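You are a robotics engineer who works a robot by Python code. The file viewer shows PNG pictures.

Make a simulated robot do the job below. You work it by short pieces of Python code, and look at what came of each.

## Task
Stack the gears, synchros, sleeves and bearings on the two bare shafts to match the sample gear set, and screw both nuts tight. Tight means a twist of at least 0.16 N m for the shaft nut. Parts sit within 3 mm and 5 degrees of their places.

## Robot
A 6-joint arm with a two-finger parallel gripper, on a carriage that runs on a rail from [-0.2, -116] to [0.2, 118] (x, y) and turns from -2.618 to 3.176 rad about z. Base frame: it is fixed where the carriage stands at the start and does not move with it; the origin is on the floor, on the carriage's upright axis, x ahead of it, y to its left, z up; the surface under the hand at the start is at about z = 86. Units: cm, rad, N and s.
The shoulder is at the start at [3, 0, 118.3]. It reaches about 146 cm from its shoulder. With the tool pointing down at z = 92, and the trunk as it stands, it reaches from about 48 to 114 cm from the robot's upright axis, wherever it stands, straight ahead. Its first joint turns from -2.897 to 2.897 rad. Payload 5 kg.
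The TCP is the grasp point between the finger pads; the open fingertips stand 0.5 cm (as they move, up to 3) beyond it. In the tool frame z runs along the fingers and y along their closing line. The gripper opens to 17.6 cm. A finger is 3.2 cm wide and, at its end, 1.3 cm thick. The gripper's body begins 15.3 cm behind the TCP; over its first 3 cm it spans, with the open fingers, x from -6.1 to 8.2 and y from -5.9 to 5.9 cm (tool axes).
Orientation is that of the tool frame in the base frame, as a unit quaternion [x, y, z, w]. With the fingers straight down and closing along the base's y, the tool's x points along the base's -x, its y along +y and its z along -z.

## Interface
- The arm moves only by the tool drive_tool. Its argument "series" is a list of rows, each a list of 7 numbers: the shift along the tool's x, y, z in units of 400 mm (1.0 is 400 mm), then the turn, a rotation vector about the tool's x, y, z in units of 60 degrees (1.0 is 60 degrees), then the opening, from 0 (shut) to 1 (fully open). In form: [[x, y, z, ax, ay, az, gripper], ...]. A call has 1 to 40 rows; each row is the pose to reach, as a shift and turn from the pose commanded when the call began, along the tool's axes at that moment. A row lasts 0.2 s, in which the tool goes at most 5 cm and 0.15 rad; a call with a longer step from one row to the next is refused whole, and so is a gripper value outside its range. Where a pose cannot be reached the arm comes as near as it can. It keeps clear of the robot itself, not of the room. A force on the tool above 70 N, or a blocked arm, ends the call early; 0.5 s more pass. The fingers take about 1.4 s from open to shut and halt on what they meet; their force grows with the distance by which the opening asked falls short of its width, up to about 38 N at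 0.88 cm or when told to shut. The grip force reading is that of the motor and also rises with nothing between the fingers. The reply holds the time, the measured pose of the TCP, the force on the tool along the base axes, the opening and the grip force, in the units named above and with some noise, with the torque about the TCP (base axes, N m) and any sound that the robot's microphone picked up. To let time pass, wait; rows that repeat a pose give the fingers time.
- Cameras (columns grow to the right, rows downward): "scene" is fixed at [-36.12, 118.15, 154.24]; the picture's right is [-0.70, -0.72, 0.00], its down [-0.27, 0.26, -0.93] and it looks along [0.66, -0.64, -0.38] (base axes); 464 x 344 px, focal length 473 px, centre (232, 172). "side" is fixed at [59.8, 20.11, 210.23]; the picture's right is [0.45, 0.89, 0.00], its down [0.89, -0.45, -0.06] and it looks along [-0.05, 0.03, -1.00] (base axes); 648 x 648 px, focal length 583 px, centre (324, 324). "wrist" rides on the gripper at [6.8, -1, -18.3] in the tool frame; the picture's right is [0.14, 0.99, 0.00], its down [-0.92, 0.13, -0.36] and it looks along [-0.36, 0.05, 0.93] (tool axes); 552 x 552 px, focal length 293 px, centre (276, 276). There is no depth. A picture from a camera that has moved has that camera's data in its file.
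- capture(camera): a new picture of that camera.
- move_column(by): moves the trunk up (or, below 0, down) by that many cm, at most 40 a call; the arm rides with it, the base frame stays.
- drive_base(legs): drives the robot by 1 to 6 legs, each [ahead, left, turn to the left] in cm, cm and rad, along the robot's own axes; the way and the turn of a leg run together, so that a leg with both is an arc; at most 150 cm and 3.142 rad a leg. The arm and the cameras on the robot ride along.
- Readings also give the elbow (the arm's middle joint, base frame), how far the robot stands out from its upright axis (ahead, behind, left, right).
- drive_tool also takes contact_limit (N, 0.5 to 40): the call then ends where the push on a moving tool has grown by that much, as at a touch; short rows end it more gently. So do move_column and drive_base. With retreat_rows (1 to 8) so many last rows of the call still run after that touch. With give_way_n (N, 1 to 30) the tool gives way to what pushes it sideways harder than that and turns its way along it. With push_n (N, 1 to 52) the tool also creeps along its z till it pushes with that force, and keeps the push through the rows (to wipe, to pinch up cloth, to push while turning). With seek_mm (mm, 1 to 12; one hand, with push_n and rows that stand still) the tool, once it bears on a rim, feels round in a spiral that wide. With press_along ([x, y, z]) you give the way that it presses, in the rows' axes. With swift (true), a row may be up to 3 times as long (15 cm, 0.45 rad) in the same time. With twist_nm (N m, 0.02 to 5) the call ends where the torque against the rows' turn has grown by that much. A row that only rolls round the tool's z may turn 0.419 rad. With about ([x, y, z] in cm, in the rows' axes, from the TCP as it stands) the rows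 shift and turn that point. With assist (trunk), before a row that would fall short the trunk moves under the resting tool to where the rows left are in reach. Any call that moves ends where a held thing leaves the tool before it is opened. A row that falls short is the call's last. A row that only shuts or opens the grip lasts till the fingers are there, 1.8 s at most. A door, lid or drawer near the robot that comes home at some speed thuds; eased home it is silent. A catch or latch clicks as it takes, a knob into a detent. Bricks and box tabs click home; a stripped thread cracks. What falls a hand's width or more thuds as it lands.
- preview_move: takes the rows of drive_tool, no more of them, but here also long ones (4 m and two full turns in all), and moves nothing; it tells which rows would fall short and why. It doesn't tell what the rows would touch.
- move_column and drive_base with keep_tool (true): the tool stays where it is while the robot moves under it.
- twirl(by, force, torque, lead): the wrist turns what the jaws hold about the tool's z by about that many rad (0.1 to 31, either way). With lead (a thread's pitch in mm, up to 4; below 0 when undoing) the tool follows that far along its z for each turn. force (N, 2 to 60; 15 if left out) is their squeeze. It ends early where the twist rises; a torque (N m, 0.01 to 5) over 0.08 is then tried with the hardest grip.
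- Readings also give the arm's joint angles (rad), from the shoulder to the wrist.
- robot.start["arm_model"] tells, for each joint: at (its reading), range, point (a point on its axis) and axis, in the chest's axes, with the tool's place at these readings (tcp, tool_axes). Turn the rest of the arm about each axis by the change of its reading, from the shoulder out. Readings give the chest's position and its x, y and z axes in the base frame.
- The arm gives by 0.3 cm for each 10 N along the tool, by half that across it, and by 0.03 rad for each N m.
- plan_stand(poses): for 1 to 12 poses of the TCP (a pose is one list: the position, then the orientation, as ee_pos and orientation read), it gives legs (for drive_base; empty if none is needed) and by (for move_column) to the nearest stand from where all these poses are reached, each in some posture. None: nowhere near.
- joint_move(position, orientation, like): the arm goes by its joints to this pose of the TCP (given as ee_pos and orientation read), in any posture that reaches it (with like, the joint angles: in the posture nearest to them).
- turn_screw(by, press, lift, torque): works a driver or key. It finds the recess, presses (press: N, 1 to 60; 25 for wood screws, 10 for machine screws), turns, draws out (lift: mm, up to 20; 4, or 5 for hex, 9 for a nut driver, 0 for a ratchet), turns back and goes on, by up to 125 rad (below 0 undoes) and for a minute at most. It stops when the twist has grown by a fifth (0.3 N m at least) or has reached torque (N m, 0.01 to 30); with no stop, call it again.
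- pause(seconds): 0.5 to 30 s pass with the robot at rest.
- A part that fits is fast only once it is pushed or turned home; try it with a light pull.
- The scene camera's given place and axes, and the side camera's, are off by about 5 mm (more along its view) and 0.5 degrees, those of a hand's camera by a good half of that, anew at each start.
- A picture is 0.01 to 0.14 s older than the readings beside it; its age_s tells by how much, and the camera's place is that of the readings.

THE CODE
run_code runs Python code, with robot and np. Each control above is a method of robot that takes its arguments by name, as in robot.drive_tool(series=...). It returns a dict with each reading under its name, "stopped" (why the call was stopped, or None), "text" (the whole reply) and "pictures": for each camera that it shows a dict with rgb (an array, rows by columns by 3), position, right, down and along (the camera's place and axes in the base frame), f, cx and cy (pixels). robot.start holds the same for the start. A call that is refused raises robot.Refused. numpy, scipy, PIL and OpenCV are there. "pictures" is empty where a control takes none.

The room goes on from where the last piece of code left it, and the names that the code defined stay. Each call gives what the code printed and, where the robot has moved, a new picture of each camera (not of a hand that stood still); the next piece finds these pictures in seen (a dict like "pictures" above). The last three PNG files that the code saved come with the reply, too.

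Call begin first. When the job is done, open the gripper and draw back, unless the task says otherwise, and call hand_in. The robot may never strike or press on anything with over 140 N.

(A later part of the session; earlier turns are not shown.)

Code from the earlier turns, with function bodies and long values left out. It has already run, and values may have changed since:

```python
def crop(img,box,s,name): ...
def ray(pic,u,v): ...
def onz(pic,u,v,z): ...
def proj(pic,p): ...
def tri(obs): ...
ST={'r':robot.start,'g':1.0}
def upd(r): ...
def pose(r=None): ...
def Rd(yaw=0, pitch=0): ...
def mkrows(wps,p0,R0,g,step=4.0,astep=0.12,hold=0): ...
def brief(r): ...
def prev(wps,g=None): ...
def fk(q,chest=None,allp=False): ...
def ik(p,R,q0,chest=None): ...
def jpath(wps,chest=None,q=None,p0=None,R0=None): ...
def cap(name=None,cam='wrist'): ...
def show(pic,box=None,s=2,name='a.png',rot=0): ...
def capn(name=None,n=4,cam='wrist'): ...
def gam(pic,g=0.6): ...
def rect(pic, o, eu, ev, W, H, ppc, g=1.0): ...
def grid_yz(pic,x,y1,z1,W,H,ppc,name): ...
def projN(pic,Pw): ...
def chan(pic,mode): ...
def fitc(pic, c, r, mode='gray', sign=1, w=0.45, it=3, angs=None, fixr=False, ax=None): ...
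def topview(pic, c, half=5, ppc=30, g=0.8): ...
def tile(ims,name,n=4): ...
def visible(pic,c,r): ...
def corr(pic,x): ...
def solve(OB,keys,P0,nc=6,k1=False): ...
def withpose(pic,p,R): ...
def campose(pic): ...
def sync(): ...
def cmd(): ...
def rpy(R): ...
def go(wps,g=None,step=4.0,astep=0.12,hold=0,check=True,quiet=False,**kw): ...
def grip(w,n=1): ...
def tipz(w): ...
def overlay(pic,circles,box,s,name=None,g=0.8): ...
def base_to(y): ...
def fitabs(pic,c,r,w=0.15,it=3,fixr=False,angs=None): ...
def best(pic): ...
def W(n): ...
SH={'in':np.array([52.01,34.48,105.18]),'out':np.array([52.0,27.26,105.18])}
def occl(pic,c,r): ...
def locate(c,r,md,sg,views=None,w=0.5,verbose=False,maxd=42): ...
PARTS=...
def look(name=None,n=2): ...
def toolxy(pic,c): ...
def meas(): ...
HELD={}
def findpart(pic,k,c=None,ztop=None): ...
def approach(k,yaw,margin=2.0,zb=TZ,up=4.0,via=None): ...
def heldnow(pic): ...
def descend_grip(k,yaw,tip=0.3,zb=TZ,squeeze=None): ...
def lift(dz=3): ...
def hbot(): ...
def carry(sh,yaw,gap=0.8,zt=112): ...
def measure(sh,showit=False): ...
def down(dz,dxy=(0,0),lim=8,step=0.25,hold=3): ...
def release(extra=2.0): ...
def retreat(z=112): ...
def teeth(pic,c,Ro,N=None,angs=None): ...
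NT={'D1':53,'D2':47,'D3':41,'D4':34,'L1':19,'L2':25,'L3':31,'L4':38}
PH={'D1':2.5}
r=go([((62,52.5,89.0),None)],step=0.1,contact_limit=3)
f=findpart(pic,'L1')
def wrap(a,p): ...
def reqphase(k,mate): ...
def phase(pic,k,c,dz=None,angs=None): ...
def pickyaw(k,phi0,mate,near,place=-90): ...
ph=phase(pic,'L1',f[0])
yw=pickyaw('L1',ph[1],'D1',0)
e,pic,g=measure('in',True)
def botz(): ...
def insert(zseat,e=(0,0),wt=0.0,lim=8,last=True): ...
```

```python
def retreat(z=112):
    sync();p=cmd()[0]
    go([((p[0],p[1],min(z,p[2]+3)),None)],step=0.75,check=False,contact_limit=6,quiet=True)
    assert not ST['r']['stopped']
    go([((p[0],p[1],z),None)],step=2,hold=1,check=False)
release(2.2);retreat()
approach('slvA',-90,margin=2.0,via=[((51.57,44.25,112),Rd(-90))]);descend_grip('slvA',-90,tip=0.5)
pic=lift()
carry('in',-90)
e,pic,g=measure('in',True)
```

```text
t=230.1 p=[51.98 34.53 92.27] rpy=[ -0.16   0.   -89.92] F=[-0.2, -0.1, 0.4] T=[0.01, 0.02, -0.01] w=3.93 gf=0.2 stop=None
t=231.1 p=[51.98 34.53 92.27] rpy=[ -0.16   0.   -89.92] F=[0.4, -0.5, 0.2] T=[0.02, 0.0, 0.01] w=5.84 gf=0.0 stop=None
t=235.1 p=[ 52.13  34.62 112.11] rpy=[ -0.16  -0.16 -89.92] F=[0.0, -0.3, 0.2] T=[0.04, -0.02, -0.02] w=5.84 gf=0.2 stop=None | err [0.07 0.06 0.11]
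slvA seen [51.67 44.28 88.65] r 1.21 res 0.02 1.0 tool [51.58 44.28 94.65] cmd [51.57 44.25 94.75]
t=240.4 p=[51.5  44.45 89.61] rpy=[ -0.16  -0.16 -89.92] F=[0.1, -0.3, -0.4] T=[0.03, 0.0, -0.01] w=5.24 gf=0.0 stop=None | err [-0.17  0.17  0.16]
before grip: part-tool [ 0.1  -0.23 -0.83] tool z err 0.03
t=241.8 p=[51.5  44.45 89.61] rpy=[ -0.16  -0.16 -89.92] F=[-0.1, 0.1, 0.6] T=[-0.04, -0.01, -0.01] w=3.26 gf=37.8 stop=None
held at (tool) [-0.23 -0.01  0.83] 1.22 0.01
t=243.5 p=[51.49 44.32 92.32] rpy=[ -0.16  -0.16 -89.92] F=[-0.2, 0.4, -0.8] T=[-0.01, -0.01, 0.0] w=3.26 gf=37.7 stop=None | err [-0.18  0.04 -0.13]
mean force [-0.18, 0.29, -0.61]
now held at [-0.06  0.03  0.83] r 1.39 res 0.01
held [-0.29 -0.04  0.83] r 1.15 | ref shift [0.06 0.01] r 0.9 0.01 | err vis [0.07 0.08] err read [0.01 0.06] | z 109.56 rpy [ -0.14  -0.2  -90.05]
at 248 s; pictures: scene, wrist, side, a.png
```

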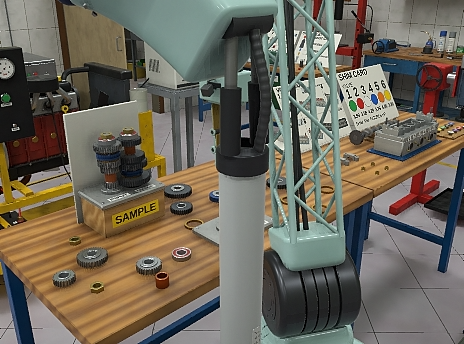

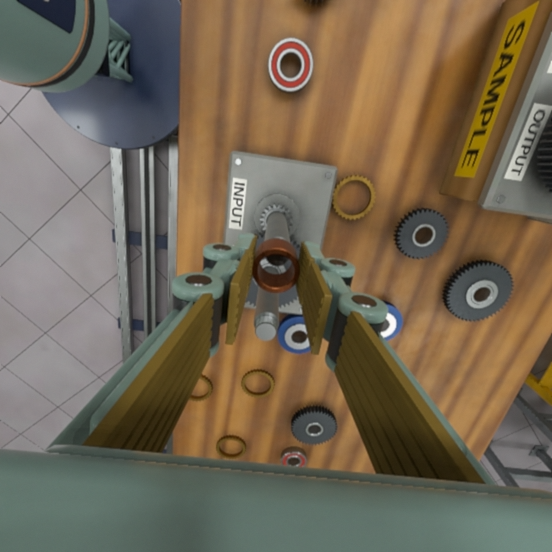

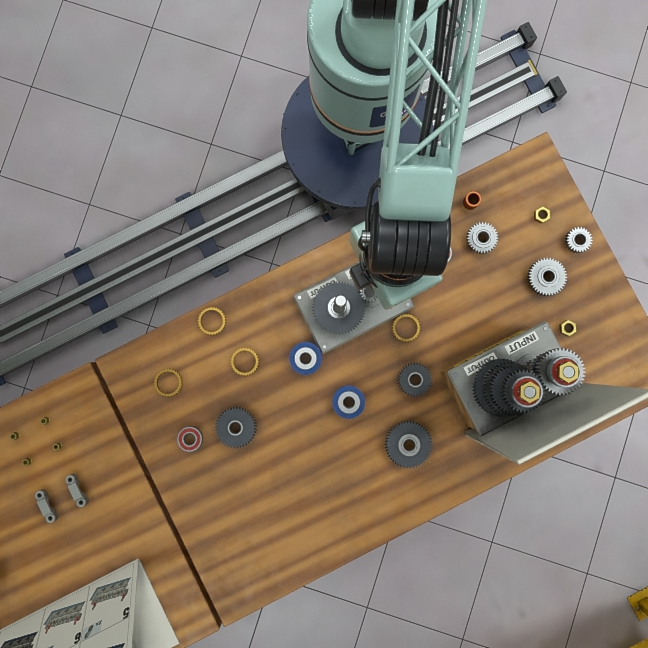

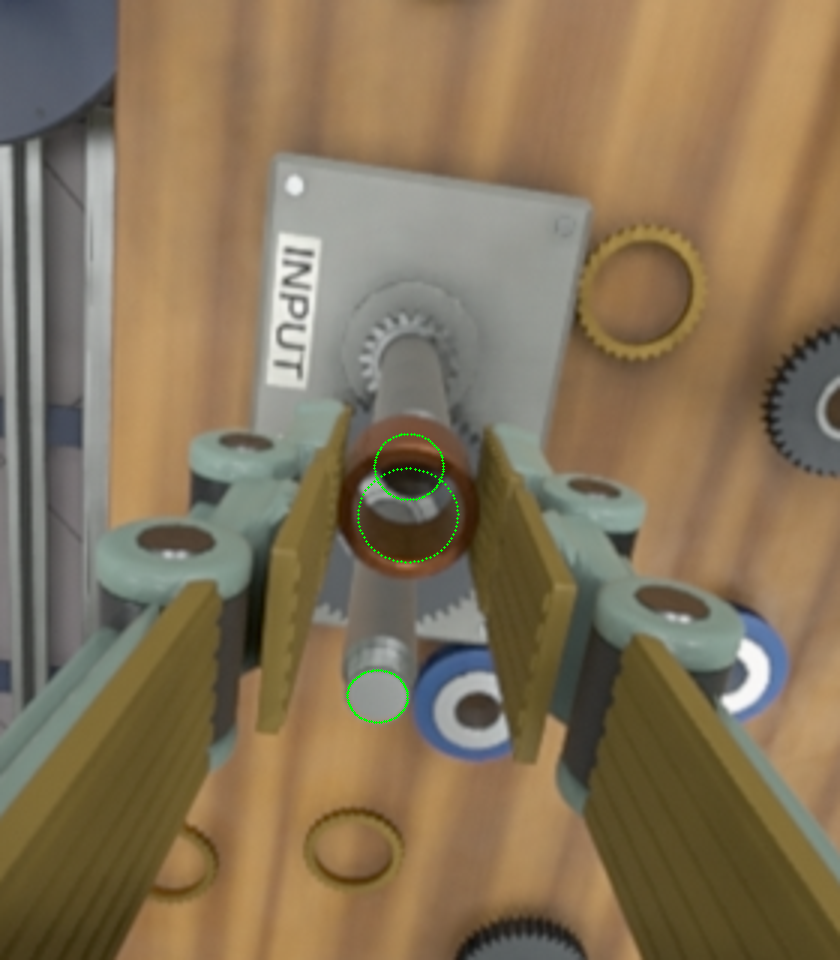

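```python
insert(90.85,(0.06,0.02))
```

```text
t=250.6 p=[ 52.08  34.82 107.56] rpy=[ -0.16  -0.16 -90.  ] F=[0.3, 0.6, -0.9] T=[-0.02, 0.0, -0.03] w=3.26 gf=37.5 stop=None | meanF [0.06, 0.1, -1.12] | bottom z 103.93
t=253.4 p=[ 52.03  34.75 105.77] rpy=[ -0.16  -0.16 -90.  ] F=[-0.8, -1.3, 0.3] T=[0.01, 0.04, 0.0] w=3.26 gf=37.7 stop=None | meanF [0.08, 0.34, -1.29] | bottom z 102.14
t=256.6 p=[52.15 34.83 99.68] rpy=[ -0.16  -0.16 -90.  ] F=[0.2, -0.2, -1.1] T=[0.0, -0.01, 0.01] w=3.26 gf=37.3 stop=None | meanF [-0.29, -0.07, -0.82] | bottom z 96.05
t=259.4 p=[52.05 34.77 95.18] rpy=[ -0.16  -0.16 -90.  ] F=[-0.1, -0.1, -0.5] T=[0.01, -0.03, -0.02] w=3.26 gf=37.5 stop=None | meanF [0.82, -0.78, -1.06] | bottom z 91.55
t=262.0 p=[51.95 34.77 94.56] rpy=[ -0.16  -0.16 -90.  ] F=[-0.4, -1.1, -0.7] T=[-0.03, -0.03, -0.02] w=3.26 gf=37.2 stop=stopped in row 10: the force on the tool changed | meanF None | bottom z 90.93
SEAT bottom z 90.82 expected 90.85 stopped True
at 262 s; pictures: scene, wrist, side
```

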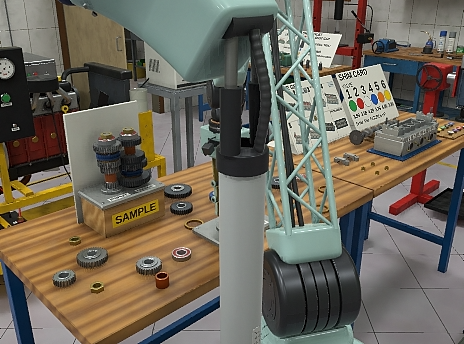

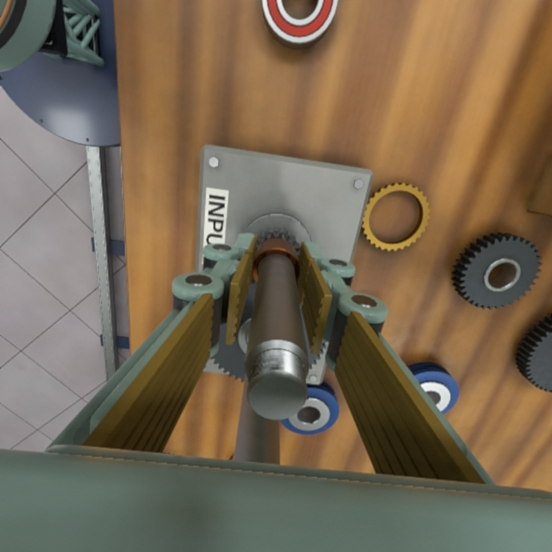

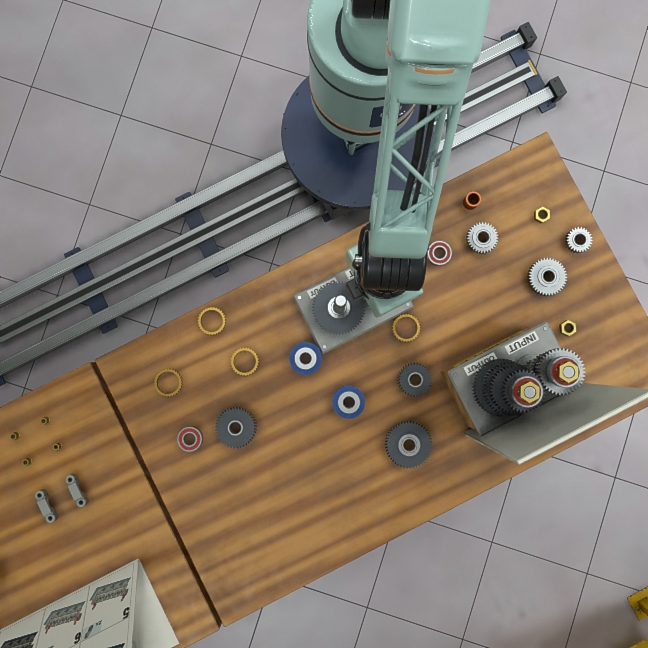

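```python
release(2.4);retreat()
approach('ringB',-90,margin=1.6,via=[((52.87,4.73,112),Rd(-90))]);descend_grip('ringB',-90,tip=0.2,squeeze=1.6)
pic=lift();c,t,f=heldnow(pic);overlay(pic,[(c,f[1])],(190,170,360,340),5,'a.png')
```

```text
t=262.6 p=[51.94 34.77 94.56] rpy=[ -0.08  -0.08 -90.  ] F=[-0.3, 0.1, 0.0] T=[0.04, 0.04, 0.0] w=3.63 gf=0.5 stop=None
t=263.6 p=[51.95 34.76 94.56] rpy=[ -0.16  -0.16 -90.  ] F=[0.7, -0.8, 1.1] T=[-0.03, 0.0, -0.05] w=5.68 gf=0.1 stop=None
t=267.4 p=[ 52.25  34.84 112.03] rpy=[ -0.08  -0.24 -90.  ] F=[-0.6, -0.1, 0.5] T=[0.0, -0.05, 0.0] w=5.68 gf=0.1 stop=None | err [0.19 0.12 0.03]
ringB seen [52.83  4.77 86.65] r 2.35 res 0.009 1.0 tool [52.84  4.8  92.54] cmd [52.87  4.73 92.7 ]
t=273.1 p=[52.72  4.83 89.13] rpy=[ -0.08   0.08 -90.32] F=[-0.4, -0.6, -0.6] T=[0.03, 0.0, 0.01] w=7.59 gf=0.1 stop=None | err [-0.11  0.06  0.03]
before grip: part-tool [ 0.15 -0.03 -2.35] tool z err -0.1
t=274.3 p=[52.72  4.83 89.15] rpy=[  0.     0.   -90.32] F=[0.0, 0.2, 0.1] T=[0.01, 0.02, 0.01] w=5.77 gf=37.9 stop=None
held at (tool) [-0.04 -0.05  2.37] 2.36 0.009
t=276.0 p=[52.51  4.74 92.18] rpy=[ -0.08   0.08 -90.32] F=[-0.3, -0.7, -0.7] T=[-0.02, 0.02, 0.01] w=5.77 gf=37.5 stop=None | err [-0.32 -0.03  0.08]
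mean force [0.41, -0.3, -0.2]
now held at [-0.02 -0.03  2.37] r 2.36 res 0.002
at 276 s; pictures: scene, wrist, side, a.png
```

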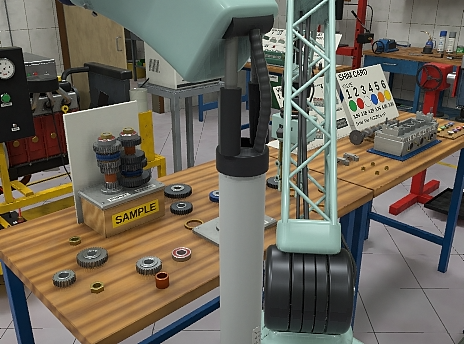

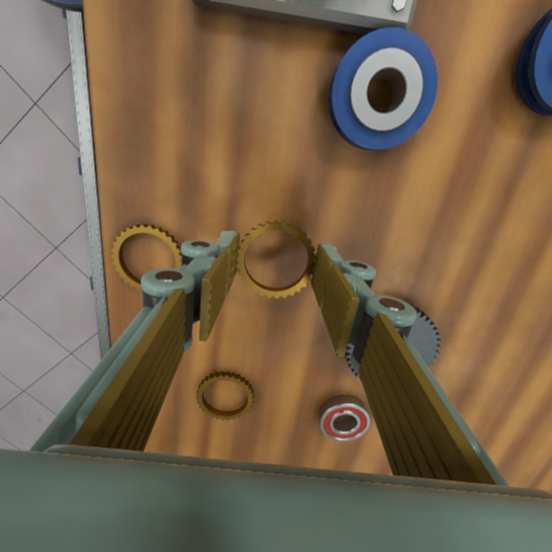

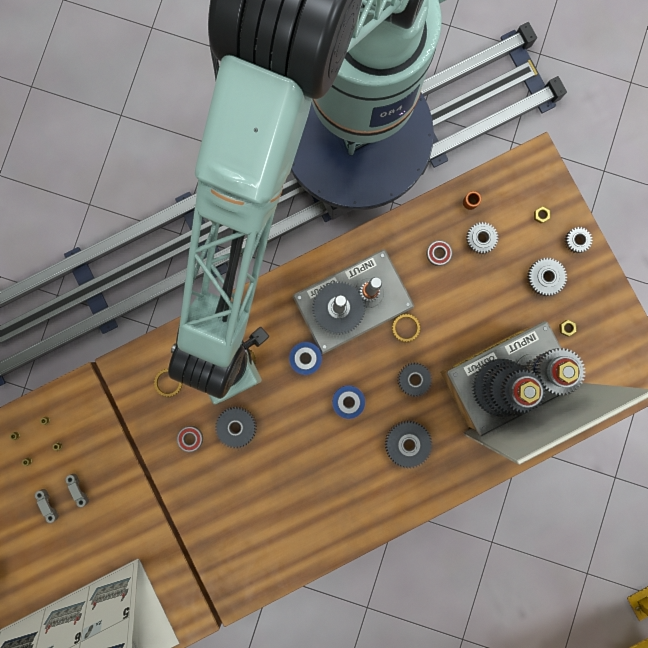

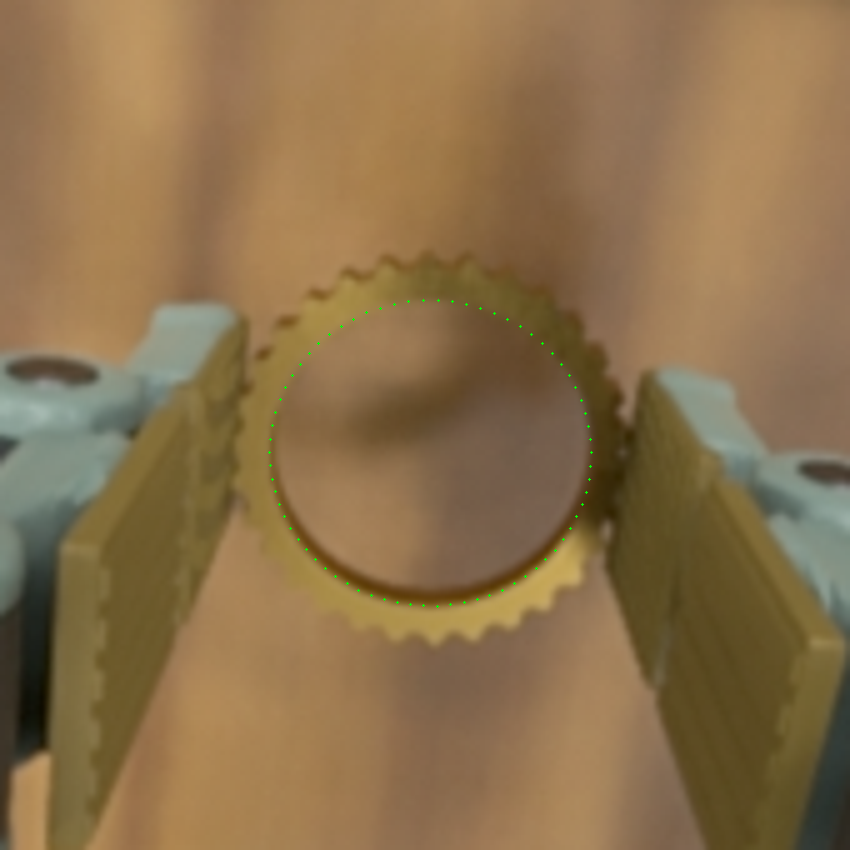

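```python
HELD['t']=t
carry('out',-90)
down(7,step=0.7,lim=4);down(cmd()[0][2]-hbot()-91.6,step=0.6,lim=4)
pic=look('al');p,R=best(pic);c=p+R.apply(HELD['t'])
b=fitabs(pic,(*SH['out'][:2],91.05),2.3,w=0.2,fixr=True,angs=np.arange(-40,221,4))
print('ring',c.round(2),'boss',b)
overlay(pic,[(c,2.35),(b[0],2.3)],(210,190,340,320),7,'a.png');show(gam(pic,0.8),(210,190,340,320),7,'b.png')
```

```text
t=284.5 p=[ 52.02  27.28 102.24] rpy=[ -0.08   0.08 -90.32] F=[-0.5, -0.4, -0.8] T=[-0.02, -0.02, -0.03] w=5.77 gf=37.5 stop=None | meanF [0.49, -0.19, -0.57] | bottom z 99.07
t=288.2 p=[52.02 27.37 94.82] rpy=[ -0.08   0.24 -90.32] F=[0.0, -0.2, 0.0] T=[0.01, -0.02, -0.03] w=5.77 gf=37.6 stop=None | meanF [0.15, 0.16, -0.27] | bottom z 91.65
ring [52.02 27.27 92.34] boss (array([52.18143624, 26.98473789, 91.05      ]), 2.3, np.float64(0.041309796498389506), np.float64(1.0))
at 288 s; pictures: scene, wrist, side, a.png, b.png
```

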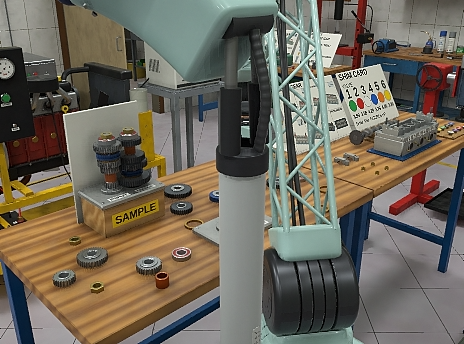

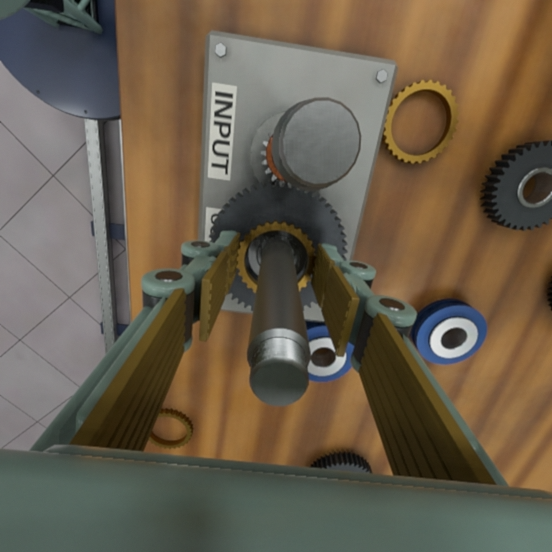

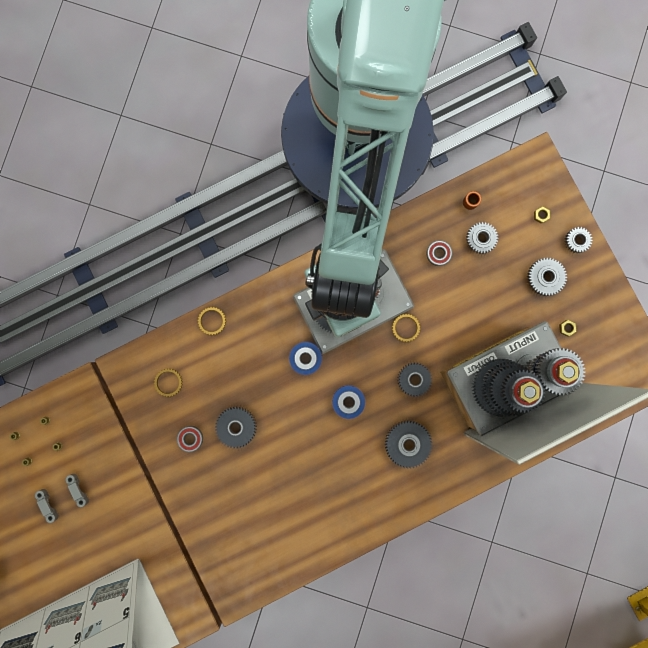

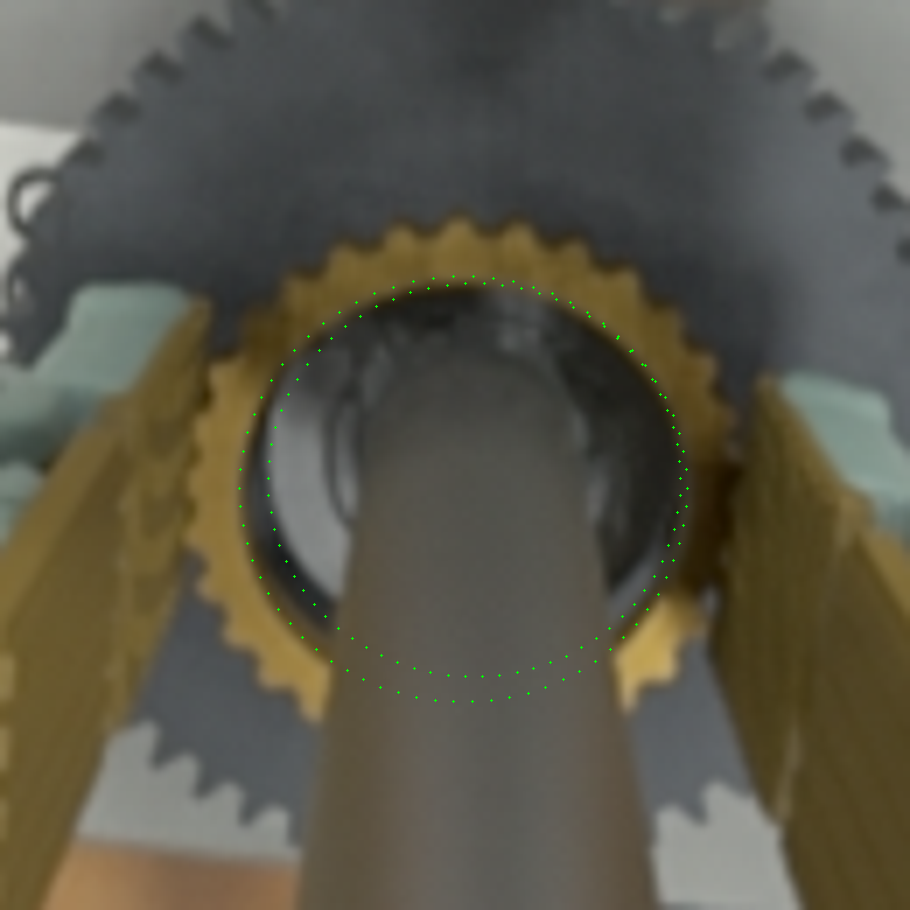

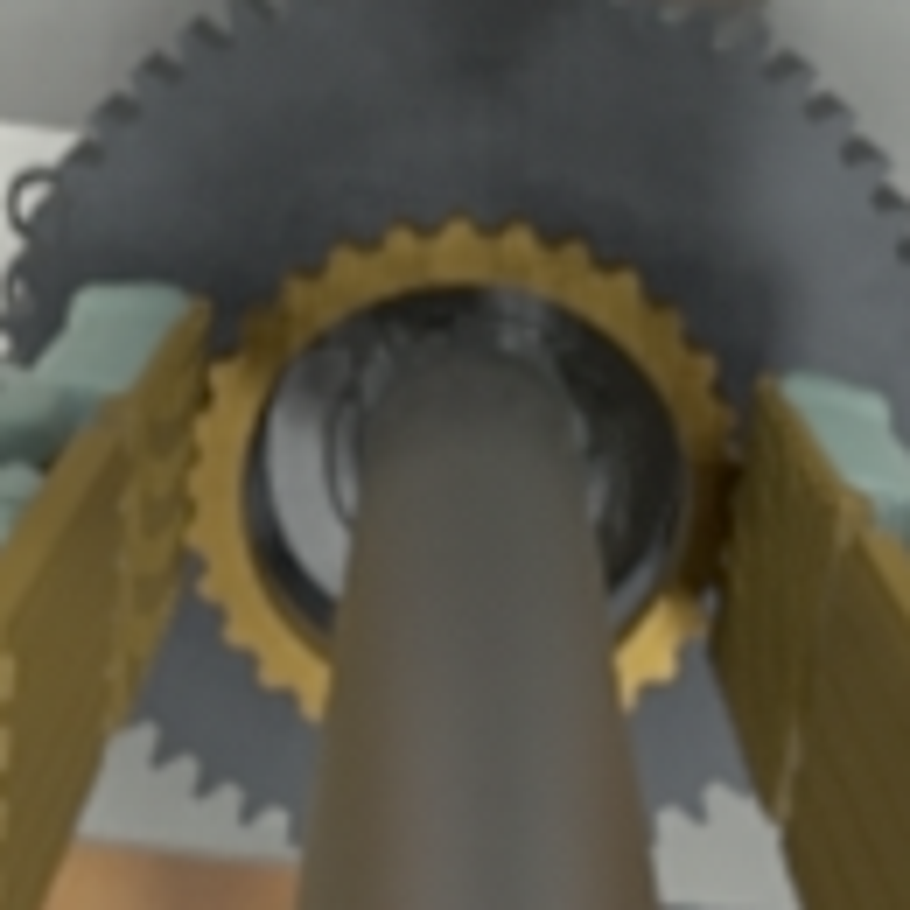

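```python
SH['in']=np.array([52.01,34.47,105.18]);SH['out']=np.array([52.0,27.27,105.18])
def refs(pic):
    out={}
    for k in SH:
        u,v=proj(pic,SH[k])
        if not(30<u<520 and 30<v<425): continue
        g=fitabs(pic,SH[k],0.9,w=0.15,fixr=True,it=4);g=fitabs(pic,g[0],0.9,w=0.07)
        out[k]=g
    return out
def ringerr(sh,pic=None,showit=False):
    pic=pic or look('al');p,R=best(pic);c=p+R.apply(HELD['t']);g=refs(pic)
    for k in g: print('  ref',k,(g[k][0]-SH[k])[:2].round(3),'r',round(g[k][1],3),round(g[k][2],3),'-> err',(SH[sh]+g[k][0]-SH[k]-c)[:2].round(3))
    print('  by reading',(SH[sh]-c)[:2].round(3),'bottom z',round(p[2]-hbot(),2),'rpy',rpy(R).round(2))
    if showit: overlay(pic,[(c,2.35)]+[(g[k][0],g[k][1]) for k in g],(190,80,390,420),3,'a.png')
    return np.mean([(SH[sh]+g[k][0]-SH[k]-c)[:2] for k in g],0)
e=ringerr('out',pic,True)
```

```text
ref in [0.174 0.047] r 0.934 0.01 -> err [0.154 0.052]
  ref out [0.087 0.046] r 0.947 0.01 -> err [0.066 0.051]
  by reading [-0.02   0.005] bottom z 91.54 rpy [ -0.08   0.19 -90.38]
at 288 s; pictures: a.png
```

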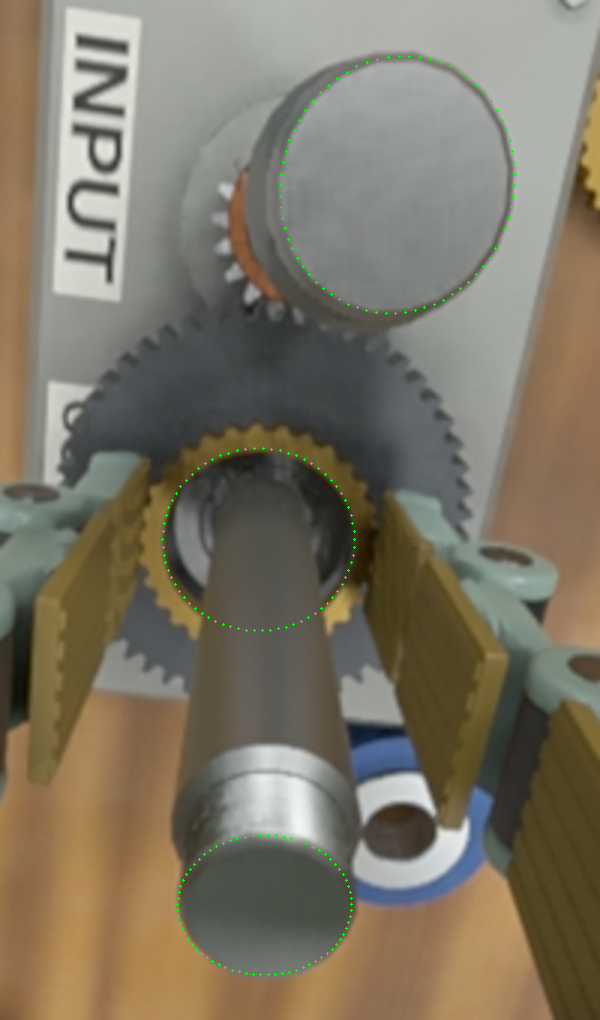

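```python
def ringfit(pic,c,angs=np.arange(-50,231,4)):
    q=dict(pic);a=np.asarray(pic['rgb'],float);q['rgb']=np.repeat(((a[...,0]-a[...,2])/(a.sum(2)+30)*300)[...,None],3,2)
    return fitc(q,c,2.35,'gray',1,w=0.25,it=3,angs=angs)
p,R=best(pic);c=p+R.apply(HELD['t']);f=ringfit(pic,c,np.arange(-10,191,4));print(f,R.inv().apply(f[0]-p))
overlay(pic,[(f[0],f[1]),((52.06,27.3,91.05),1.2),((52.06,27.3,91.05),2.3),((52.06,27.3,90.65),5.5)],(200,170,350,320),7,'a.png')
```

```text
(array([52.04796319, 27.15585594, 92.33634034]), np.float64(2.290234364989819), np.float64(0.020072940291489427), np.float64(1.0)) [-0.13371836 -0.00434353  2.36462117]
at 288 s; pictures: a.png
```

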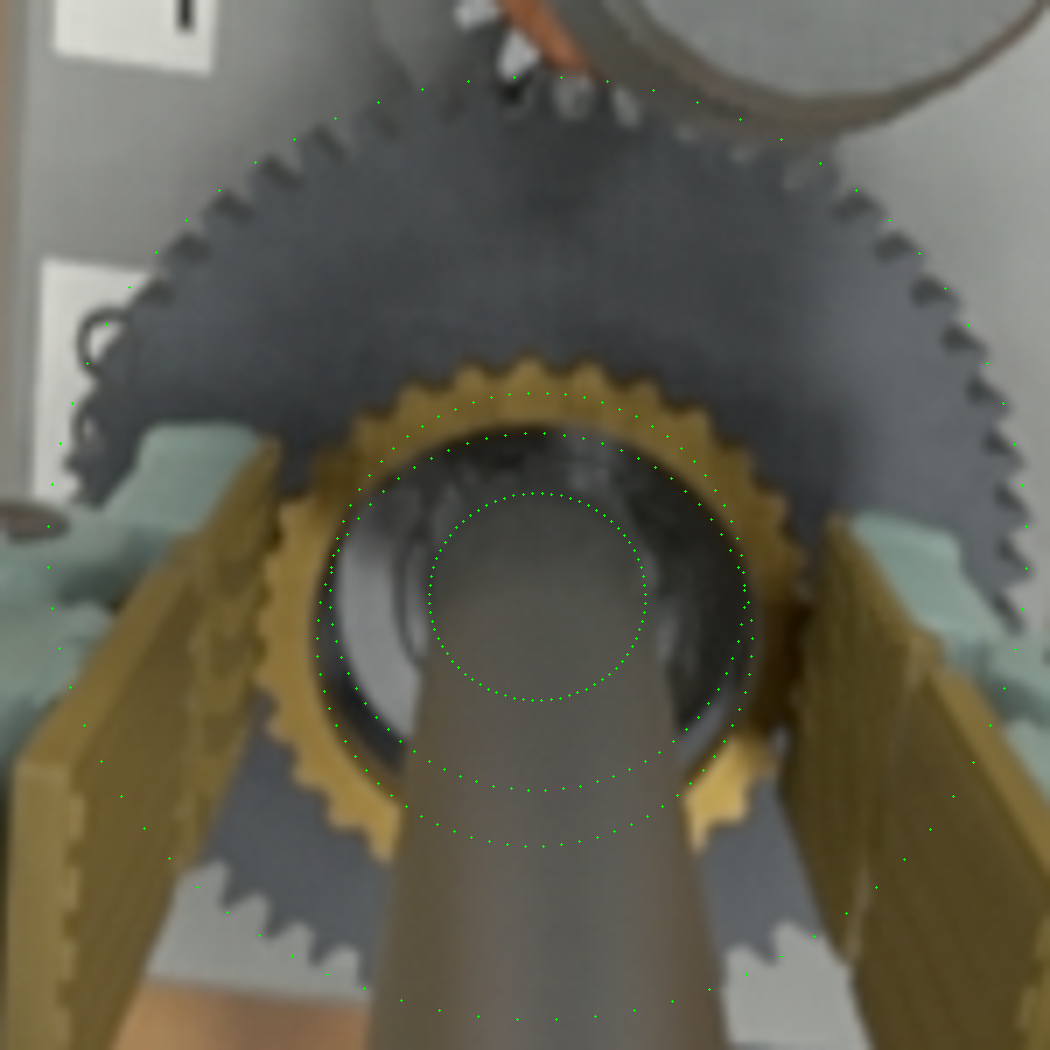

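```python
HELD['t']=np.array([-0.07,-0.02,2.37])
r=down(1.4,(0.03,0.09),lim=4,step=0.06)
pic=look('seat');print('bottom z',best(pic)[0][2]-hbot());e=ringerr('out',pic)
show(gam(pic,0.8),(210,190,340,320),7,'b.png')
```

```text
t=292.8 p=[52.04 27.53 93.84] rpy=[  0.08   0.08 -90.32] F=[-0.2, 0.6, 1.2] T=[-0.02, -0.01, 0.0] w=5.77 gf=38.2 stop=stopped in row 21: the force on the tool changed by  | meanF None | bottom z 90.67
bottom z 90.55066605823733
  ref in [0.053 0.153] r 0.926 0.01 -> err [0.017 0.026]
  ref out [-0.011  0.193] r 0.947 0.012 -> err [-0.046  0.066]
  by reading [-0.035 -0.127] bottom z 90.55 rpy [  0.06   0.08 -90.42]
at 293 s; pictures: scene, wrist, side, b.png
```

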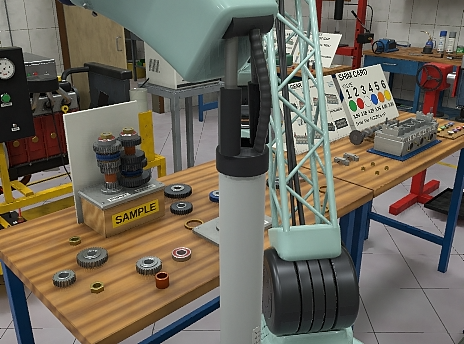

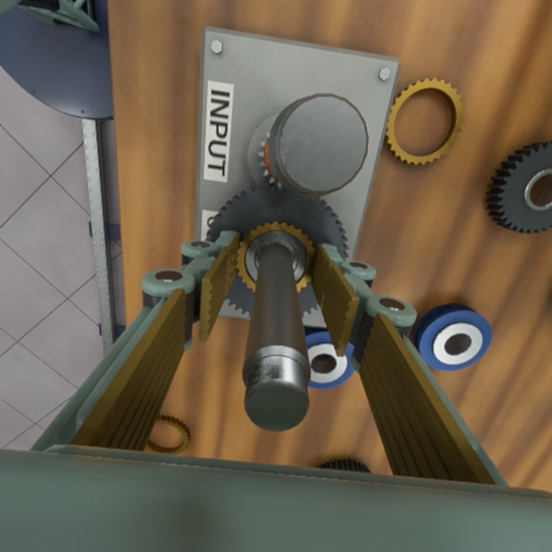

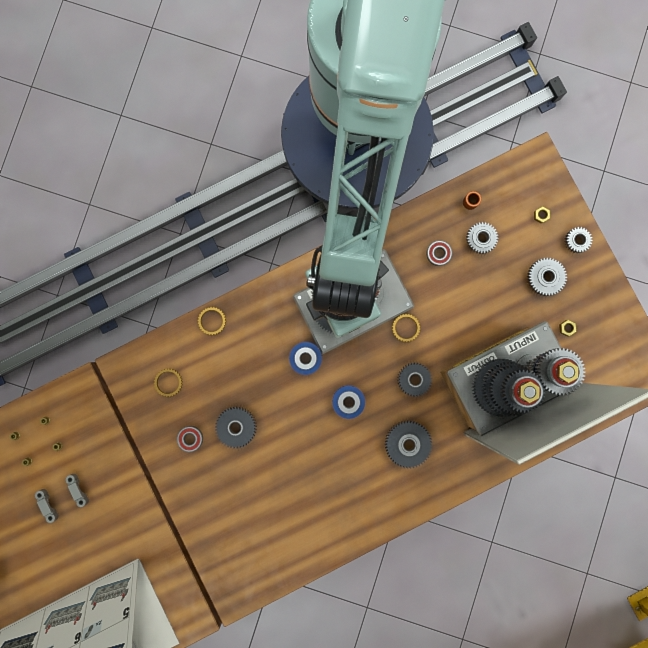

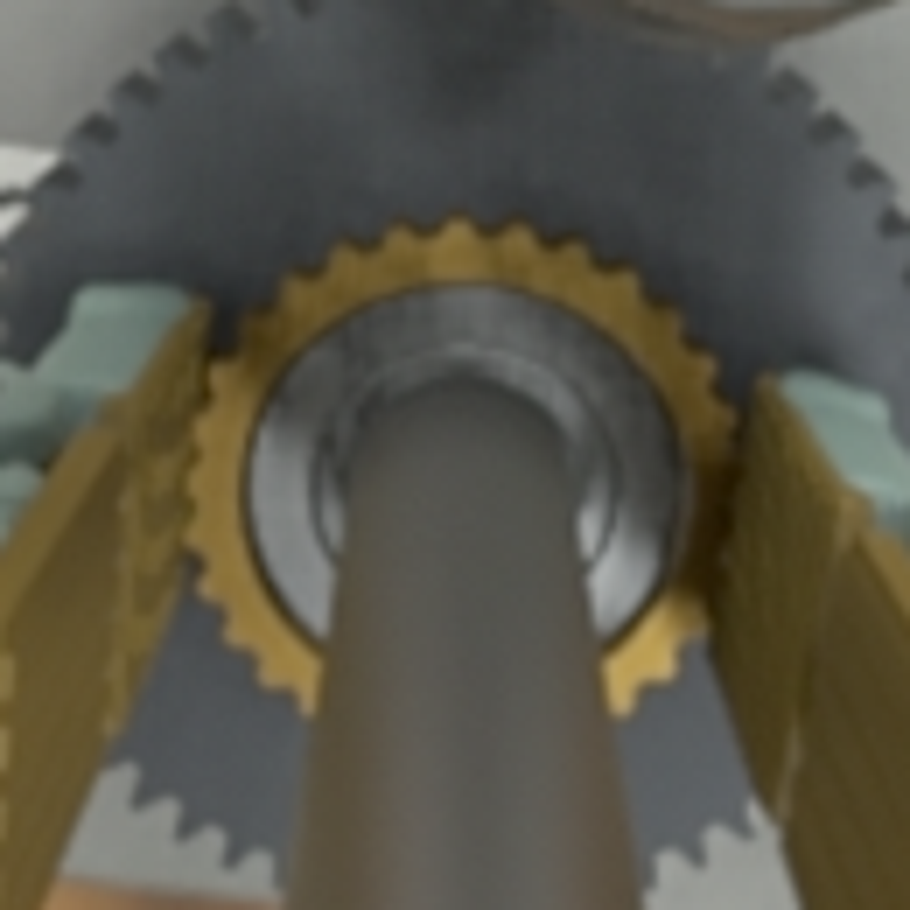

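```python
release(2.0);show(gam(look(),0.8),(210,190,340,320),5,'b.png');retreat()
approach('hubA',-90,margin=1.8,via=[((58.13,16.4,112),Rd(-90))]);descend_grip('hubA',-90,tip=0.45)
pic=lift()
carry('out',-90)
e,pic,g=measure('out',True)
```

```text
t=293.4 p=[51.99 27.38 93.87] rpy=[ -0.     0.16 -90.32] F=[-0.3, -0.7, 0.2] T=[-0.01, 0.0, -0.03] w=6.07 gf=0.0 stop=None
t=294.4 p=[51.99 27.38 93.87] rpy=[ -0.     0.16 -90.32] F=[-0.4, -1.3, 0.4] T=[-0.02, -0.03, -0.03] w=7.76 gf=0.1 stop=None
t=298.1 p=[ 51.96  27.48 112.09] rpy=[  0.08   0.08 -90.32] F=[0.1, 0.0, -0.1] T=[0.03, 0.08, 0.01] w=7.76 gf=0.2 stop=None | err [-0.02  0.09  0.09]
hubA seen [58.19 16.47 88.25] r 1.25 res 0.01 1.0 tool [58.12 16.56 94.22] cmd [58.13 16.4  94.25]
t=303.1 p=[58.22 16.46 89.31] rpy=[ -0.24   0.08 -89.76] F=[0.6, 0.2, 0.0] T=[-0.02, -0.01, -0.01] w=8.75 gf=0.0 stop=None | err [ 0.03 -0.01  0.01]
before grip: part-tool [-0.04  0.   -0.91] tool z err -0.13
t=304.5 p=[58.21 16.46 89.3 ] rpy=[ -0.24   0.08 -89.76] F=[-1.0, 0.6, -0.5] T=[0.01, -0.02, 0.01] w=6.69 gf=38.1 stop=None
held at (tool) [ 0.   -0.01  0.91] 1.25 0.012
t=306.2 p=[58.32 16.54 92.26] rpy=[ -0.32   0.16 -89.76] F=[0.4, -0.5, -4.7] T=[0.03, 0.01, -0.01] w=6.64 gf=37.7 stop=None | err [ 0.13  0.07 -0.04]
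mean force [0.05, 0.03, -4.68]
now held at [-0.02 -0.03  0.91] r 1.28 res 0.011
held [-0.    0.03  0.9 ] r 1.23 | ref shift [0.04 0.09] r 0.91 0.009 | err vis [-0.06  0.19] err read [-0.1  0.1] | z 109.25 rpy [ -0.25   0.18 -89.88]
at 310 s; pictures: scene, wrist, side, b.png, a.png
```

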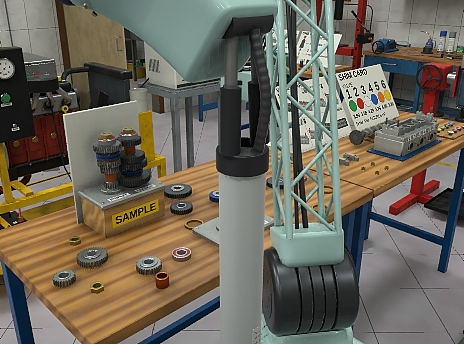

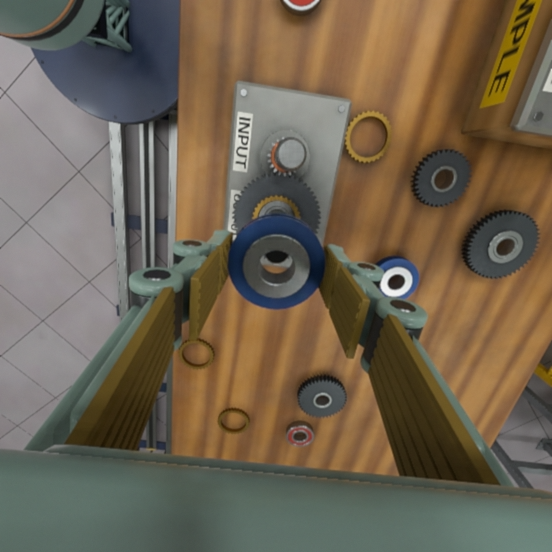

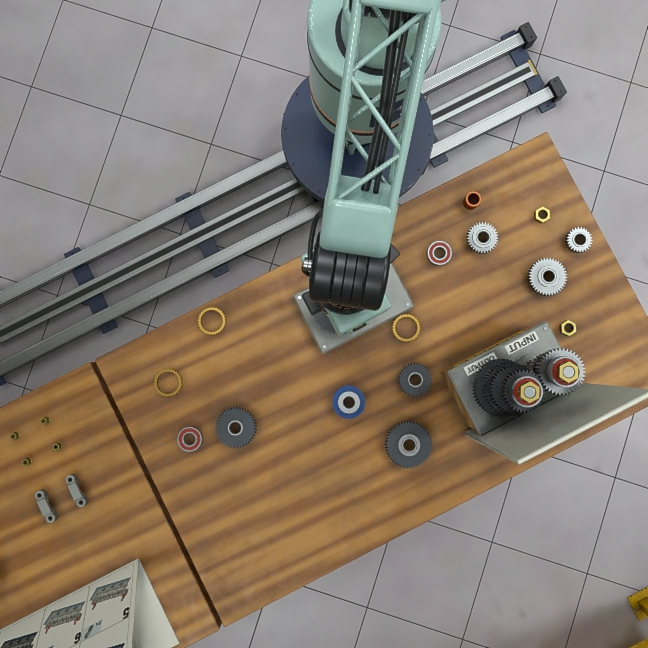

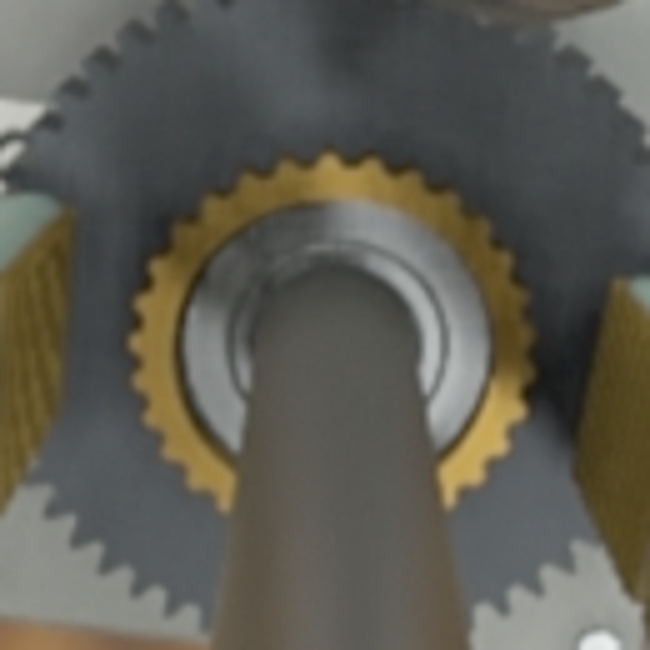

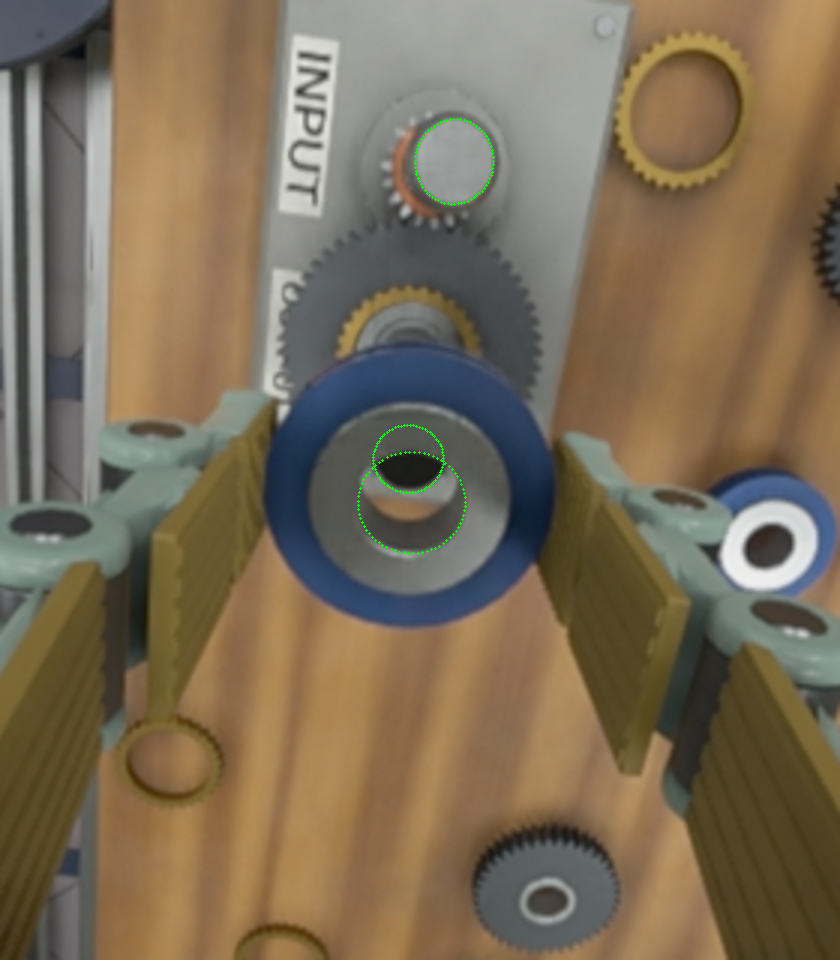

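```python
insert(91.05,(-0.09,0.2),wt=6)
show(gam(W('seat'),0.8),(190,170,360,340),5,'b.png')
```

```text
t=313.4 p=[ 52.05  27.38 107.25] rpy=[ -0.24   0.24 -89.84] F=[-0.1, 0.4, -4.0] T=[-0.03, -0.02, 0.0] w=6.64 gf=37.7 stop=None | meanF [-0.08, -0.04, -4.36] | bottom z 103.94
t=316.1 p=[ 52.1   27.4  105.25] rpy=[ -0.32   0.16 -89.84] F=[-0.4, 0.3, -4.8] T=[0.0, -0.01, -0.01] w=6.64 gf=37.7 stop=None | meanF [-0.32, -0.03, -4.25] | bottom z 101.94
t=319.3 p=[52.05 27.36 99.25] rpy=[ -0.24   0.24 -89.84] F=[0.2, 0.7, -4.9] T=[-0.02, -0.01, -0.01] w=6.64 gf=37.5 stop=None | meanF [0.46, -0.2, -4.86] | bottom z 95.94
t=321.9 p=[52.04 27.2  94.94] rpy=[ -0.24   0.24 -89.84] F=[0.0, 0.1, -4.5] T=[-0.04, 0.01, 0.04] w=6.64 gf=37.3 stop=None | meanF [0.75, -1.01, -4.01] | bottom z 91.63
t=324.2 p=[51.98 27.41 94.48] rpy=[ -0.32   0.16 -89.84] F=[0.3, 0.3, -3.8] T=[0.03, 0.01, 0.0] w=6.64 gf=37.6 stop=stopped in row 9: the force on the tool changed by as  | meanF None | bottom z 91.17
SEAT bottom z 91.02 expected 91.05 stopped True
at 324 s; pictures: scene, wrist, side, b.png
```

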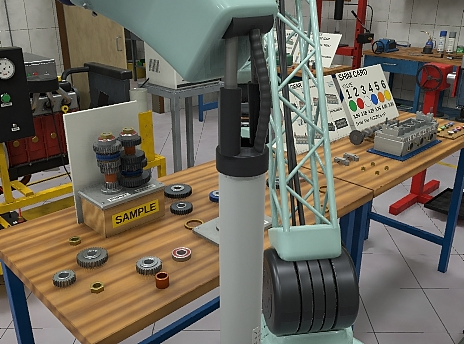

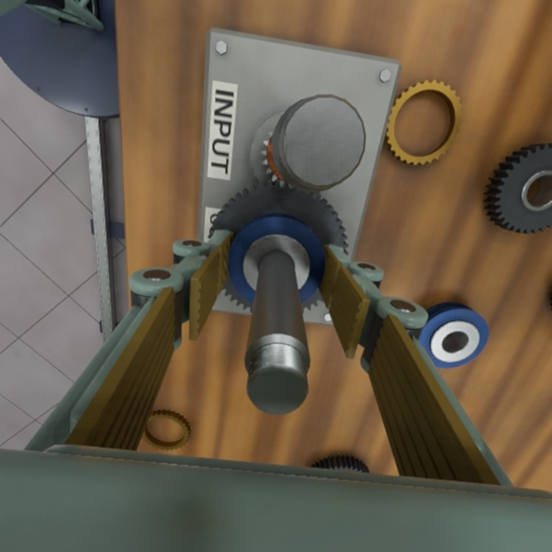

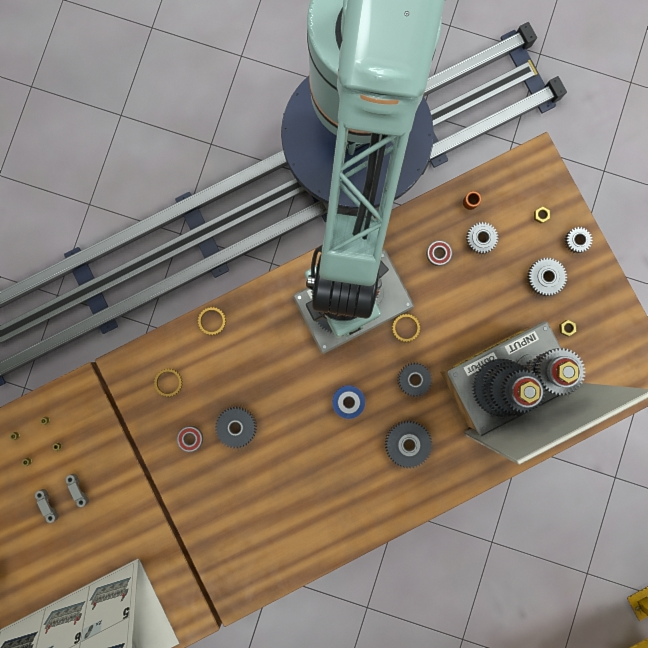

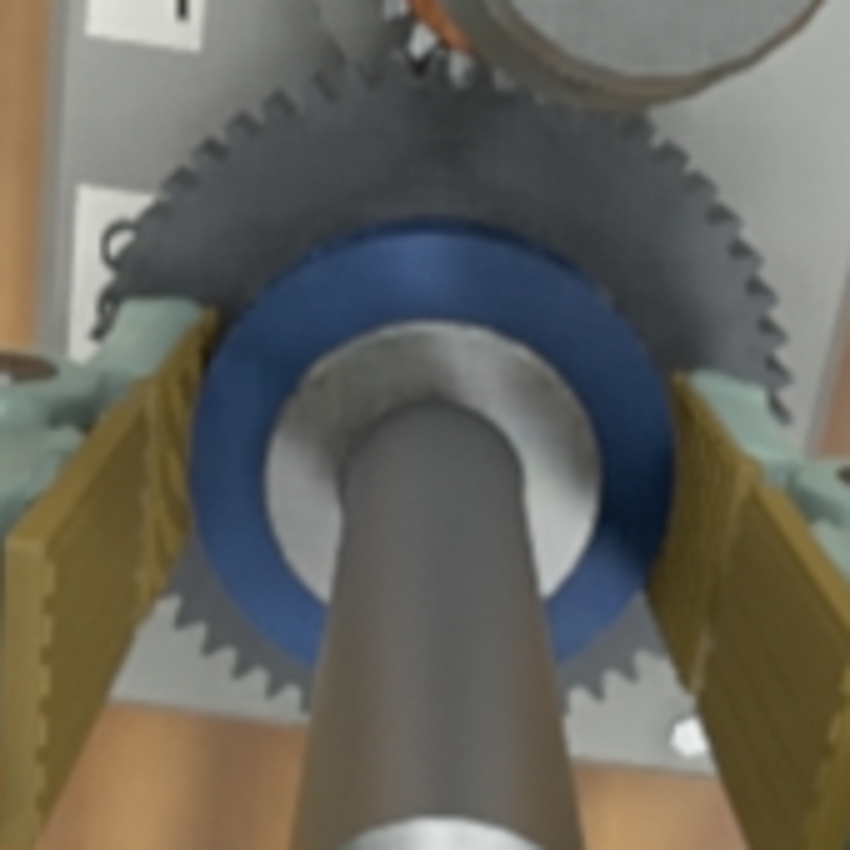

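```python
def getring(k,yaw=-90):
    xy=PARTS[k][0]
    approach(k,yaw,margin=1.6,via=[((*xy,112),Rd(yaw))]);descend_grip(k,yaw,tip=0.22,squeeze=1.6)
    pic=lift();c,t,f=heldnow(pic)
    assert ST['r']['gripper_width']>5.5
    if f[2]<0.02: HELD['t']=(t+HELD['t'])/2
def ringdown(sh,zface):
    carry(sh,-90)
    dz=cmd()[0][2]-hbot()-(zface+0.9)
    down(dz,step=0.6,lim=4)
    e=ringerr(sh,None,True);return e
release(2.0);retreat()
getring('ringA')
e=ringdown('out',93.05)
```

```text
t=324.8 p=[51.82 27.36 94.49] rpy=[ -0.24   0.24 -89.84] F=[0.0, 0.8, -0.1] T=[-0.01, 0.04, -0.01] w=6.91 gf=0.4 stop=None
t=325.6 p=[51.81 27.37 94.49] rpy=[ -0.24   0.24 -89.84] F=[0.6, 0.0, -0.7] T=[-0.01, 0.0, 0.01] w=8.6 gf=0.0 stop=None
t=329.4 p=[ 51.88  27.5  112.1 ] rpy=[ -0.24   0.24 -89.84] F=[-0.8, -0.4, 0.3] T=[0.0, 0.02, -0.04] w=8.59 gf=0.1 stop=None | err [0.03 0.2  0.1 ]
ringA seen [42.08  2.39 86.65] r 2.35 res 0.01 0.93 tool [42.18  2.23 92.67] cmd [41.98  2.37 92.7 ]
t=334.6 p=[42.06  2.54 89.09] rpy=[  0.08  -0.24 -89.68] F=[-0.1, -0.3, 0.1] T=[-0.02, 0.01, -0.01] w=7.61 gf=0.0 stop=None | err [-0.02  0.15 -0.03]
before grip: part-tool [-0.05 -0.07 -2.33] tool z err -0.14
t=335.8 p=[42.06  2.54 89.09] rpy=[  0.08  -0.24 -89.68] F=[-0.3, 0.5, 0.4] T=[-0.02, 0.01, 0.0] w=5.74 gf=37.2 stop=None
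held at (tool) [-0.06 -0.03  2.33] 2.35 0.009
t=337.5 p=[42.12  2.41 92.07] rpy=[  0.08  -0.24 -89.68] F=[0.2, 0.1, -0.6] T=[-0.01, -0.01, 0.02] w=5.74 gf=37.6 stop=None | err [ 0.04  0.02 -0.05]
mean force [-0.23, -0.34, 0.0]
now held at [-0.01 -0.06  2.33] r 2.35 res 0.0
t=348.0 p=[51.94 27.4  97.05] rpy=[  0.08   0.08 -89.84] F=[-0.7, 0.4, -0.1] T=[0.02, 0.03, -0.04] w=5.74 gf=37.5 stop=None | meanF [-0.11, 0.35, -0.17] | bottom z 93.92
  ref in [0.077 0.082] r 0.93 0.01 -> err [0.105 0.023]
  ref out [0.029 0.02 ] r 0.899 0.009 -> err [ 0.057 -0.039]
  by reading [ 0.028 -0.059] bottom z 93.8 rpy [  0.09   0.06 -89.91]
at 348 s; pictures: scene, wrist, side, a.png
```

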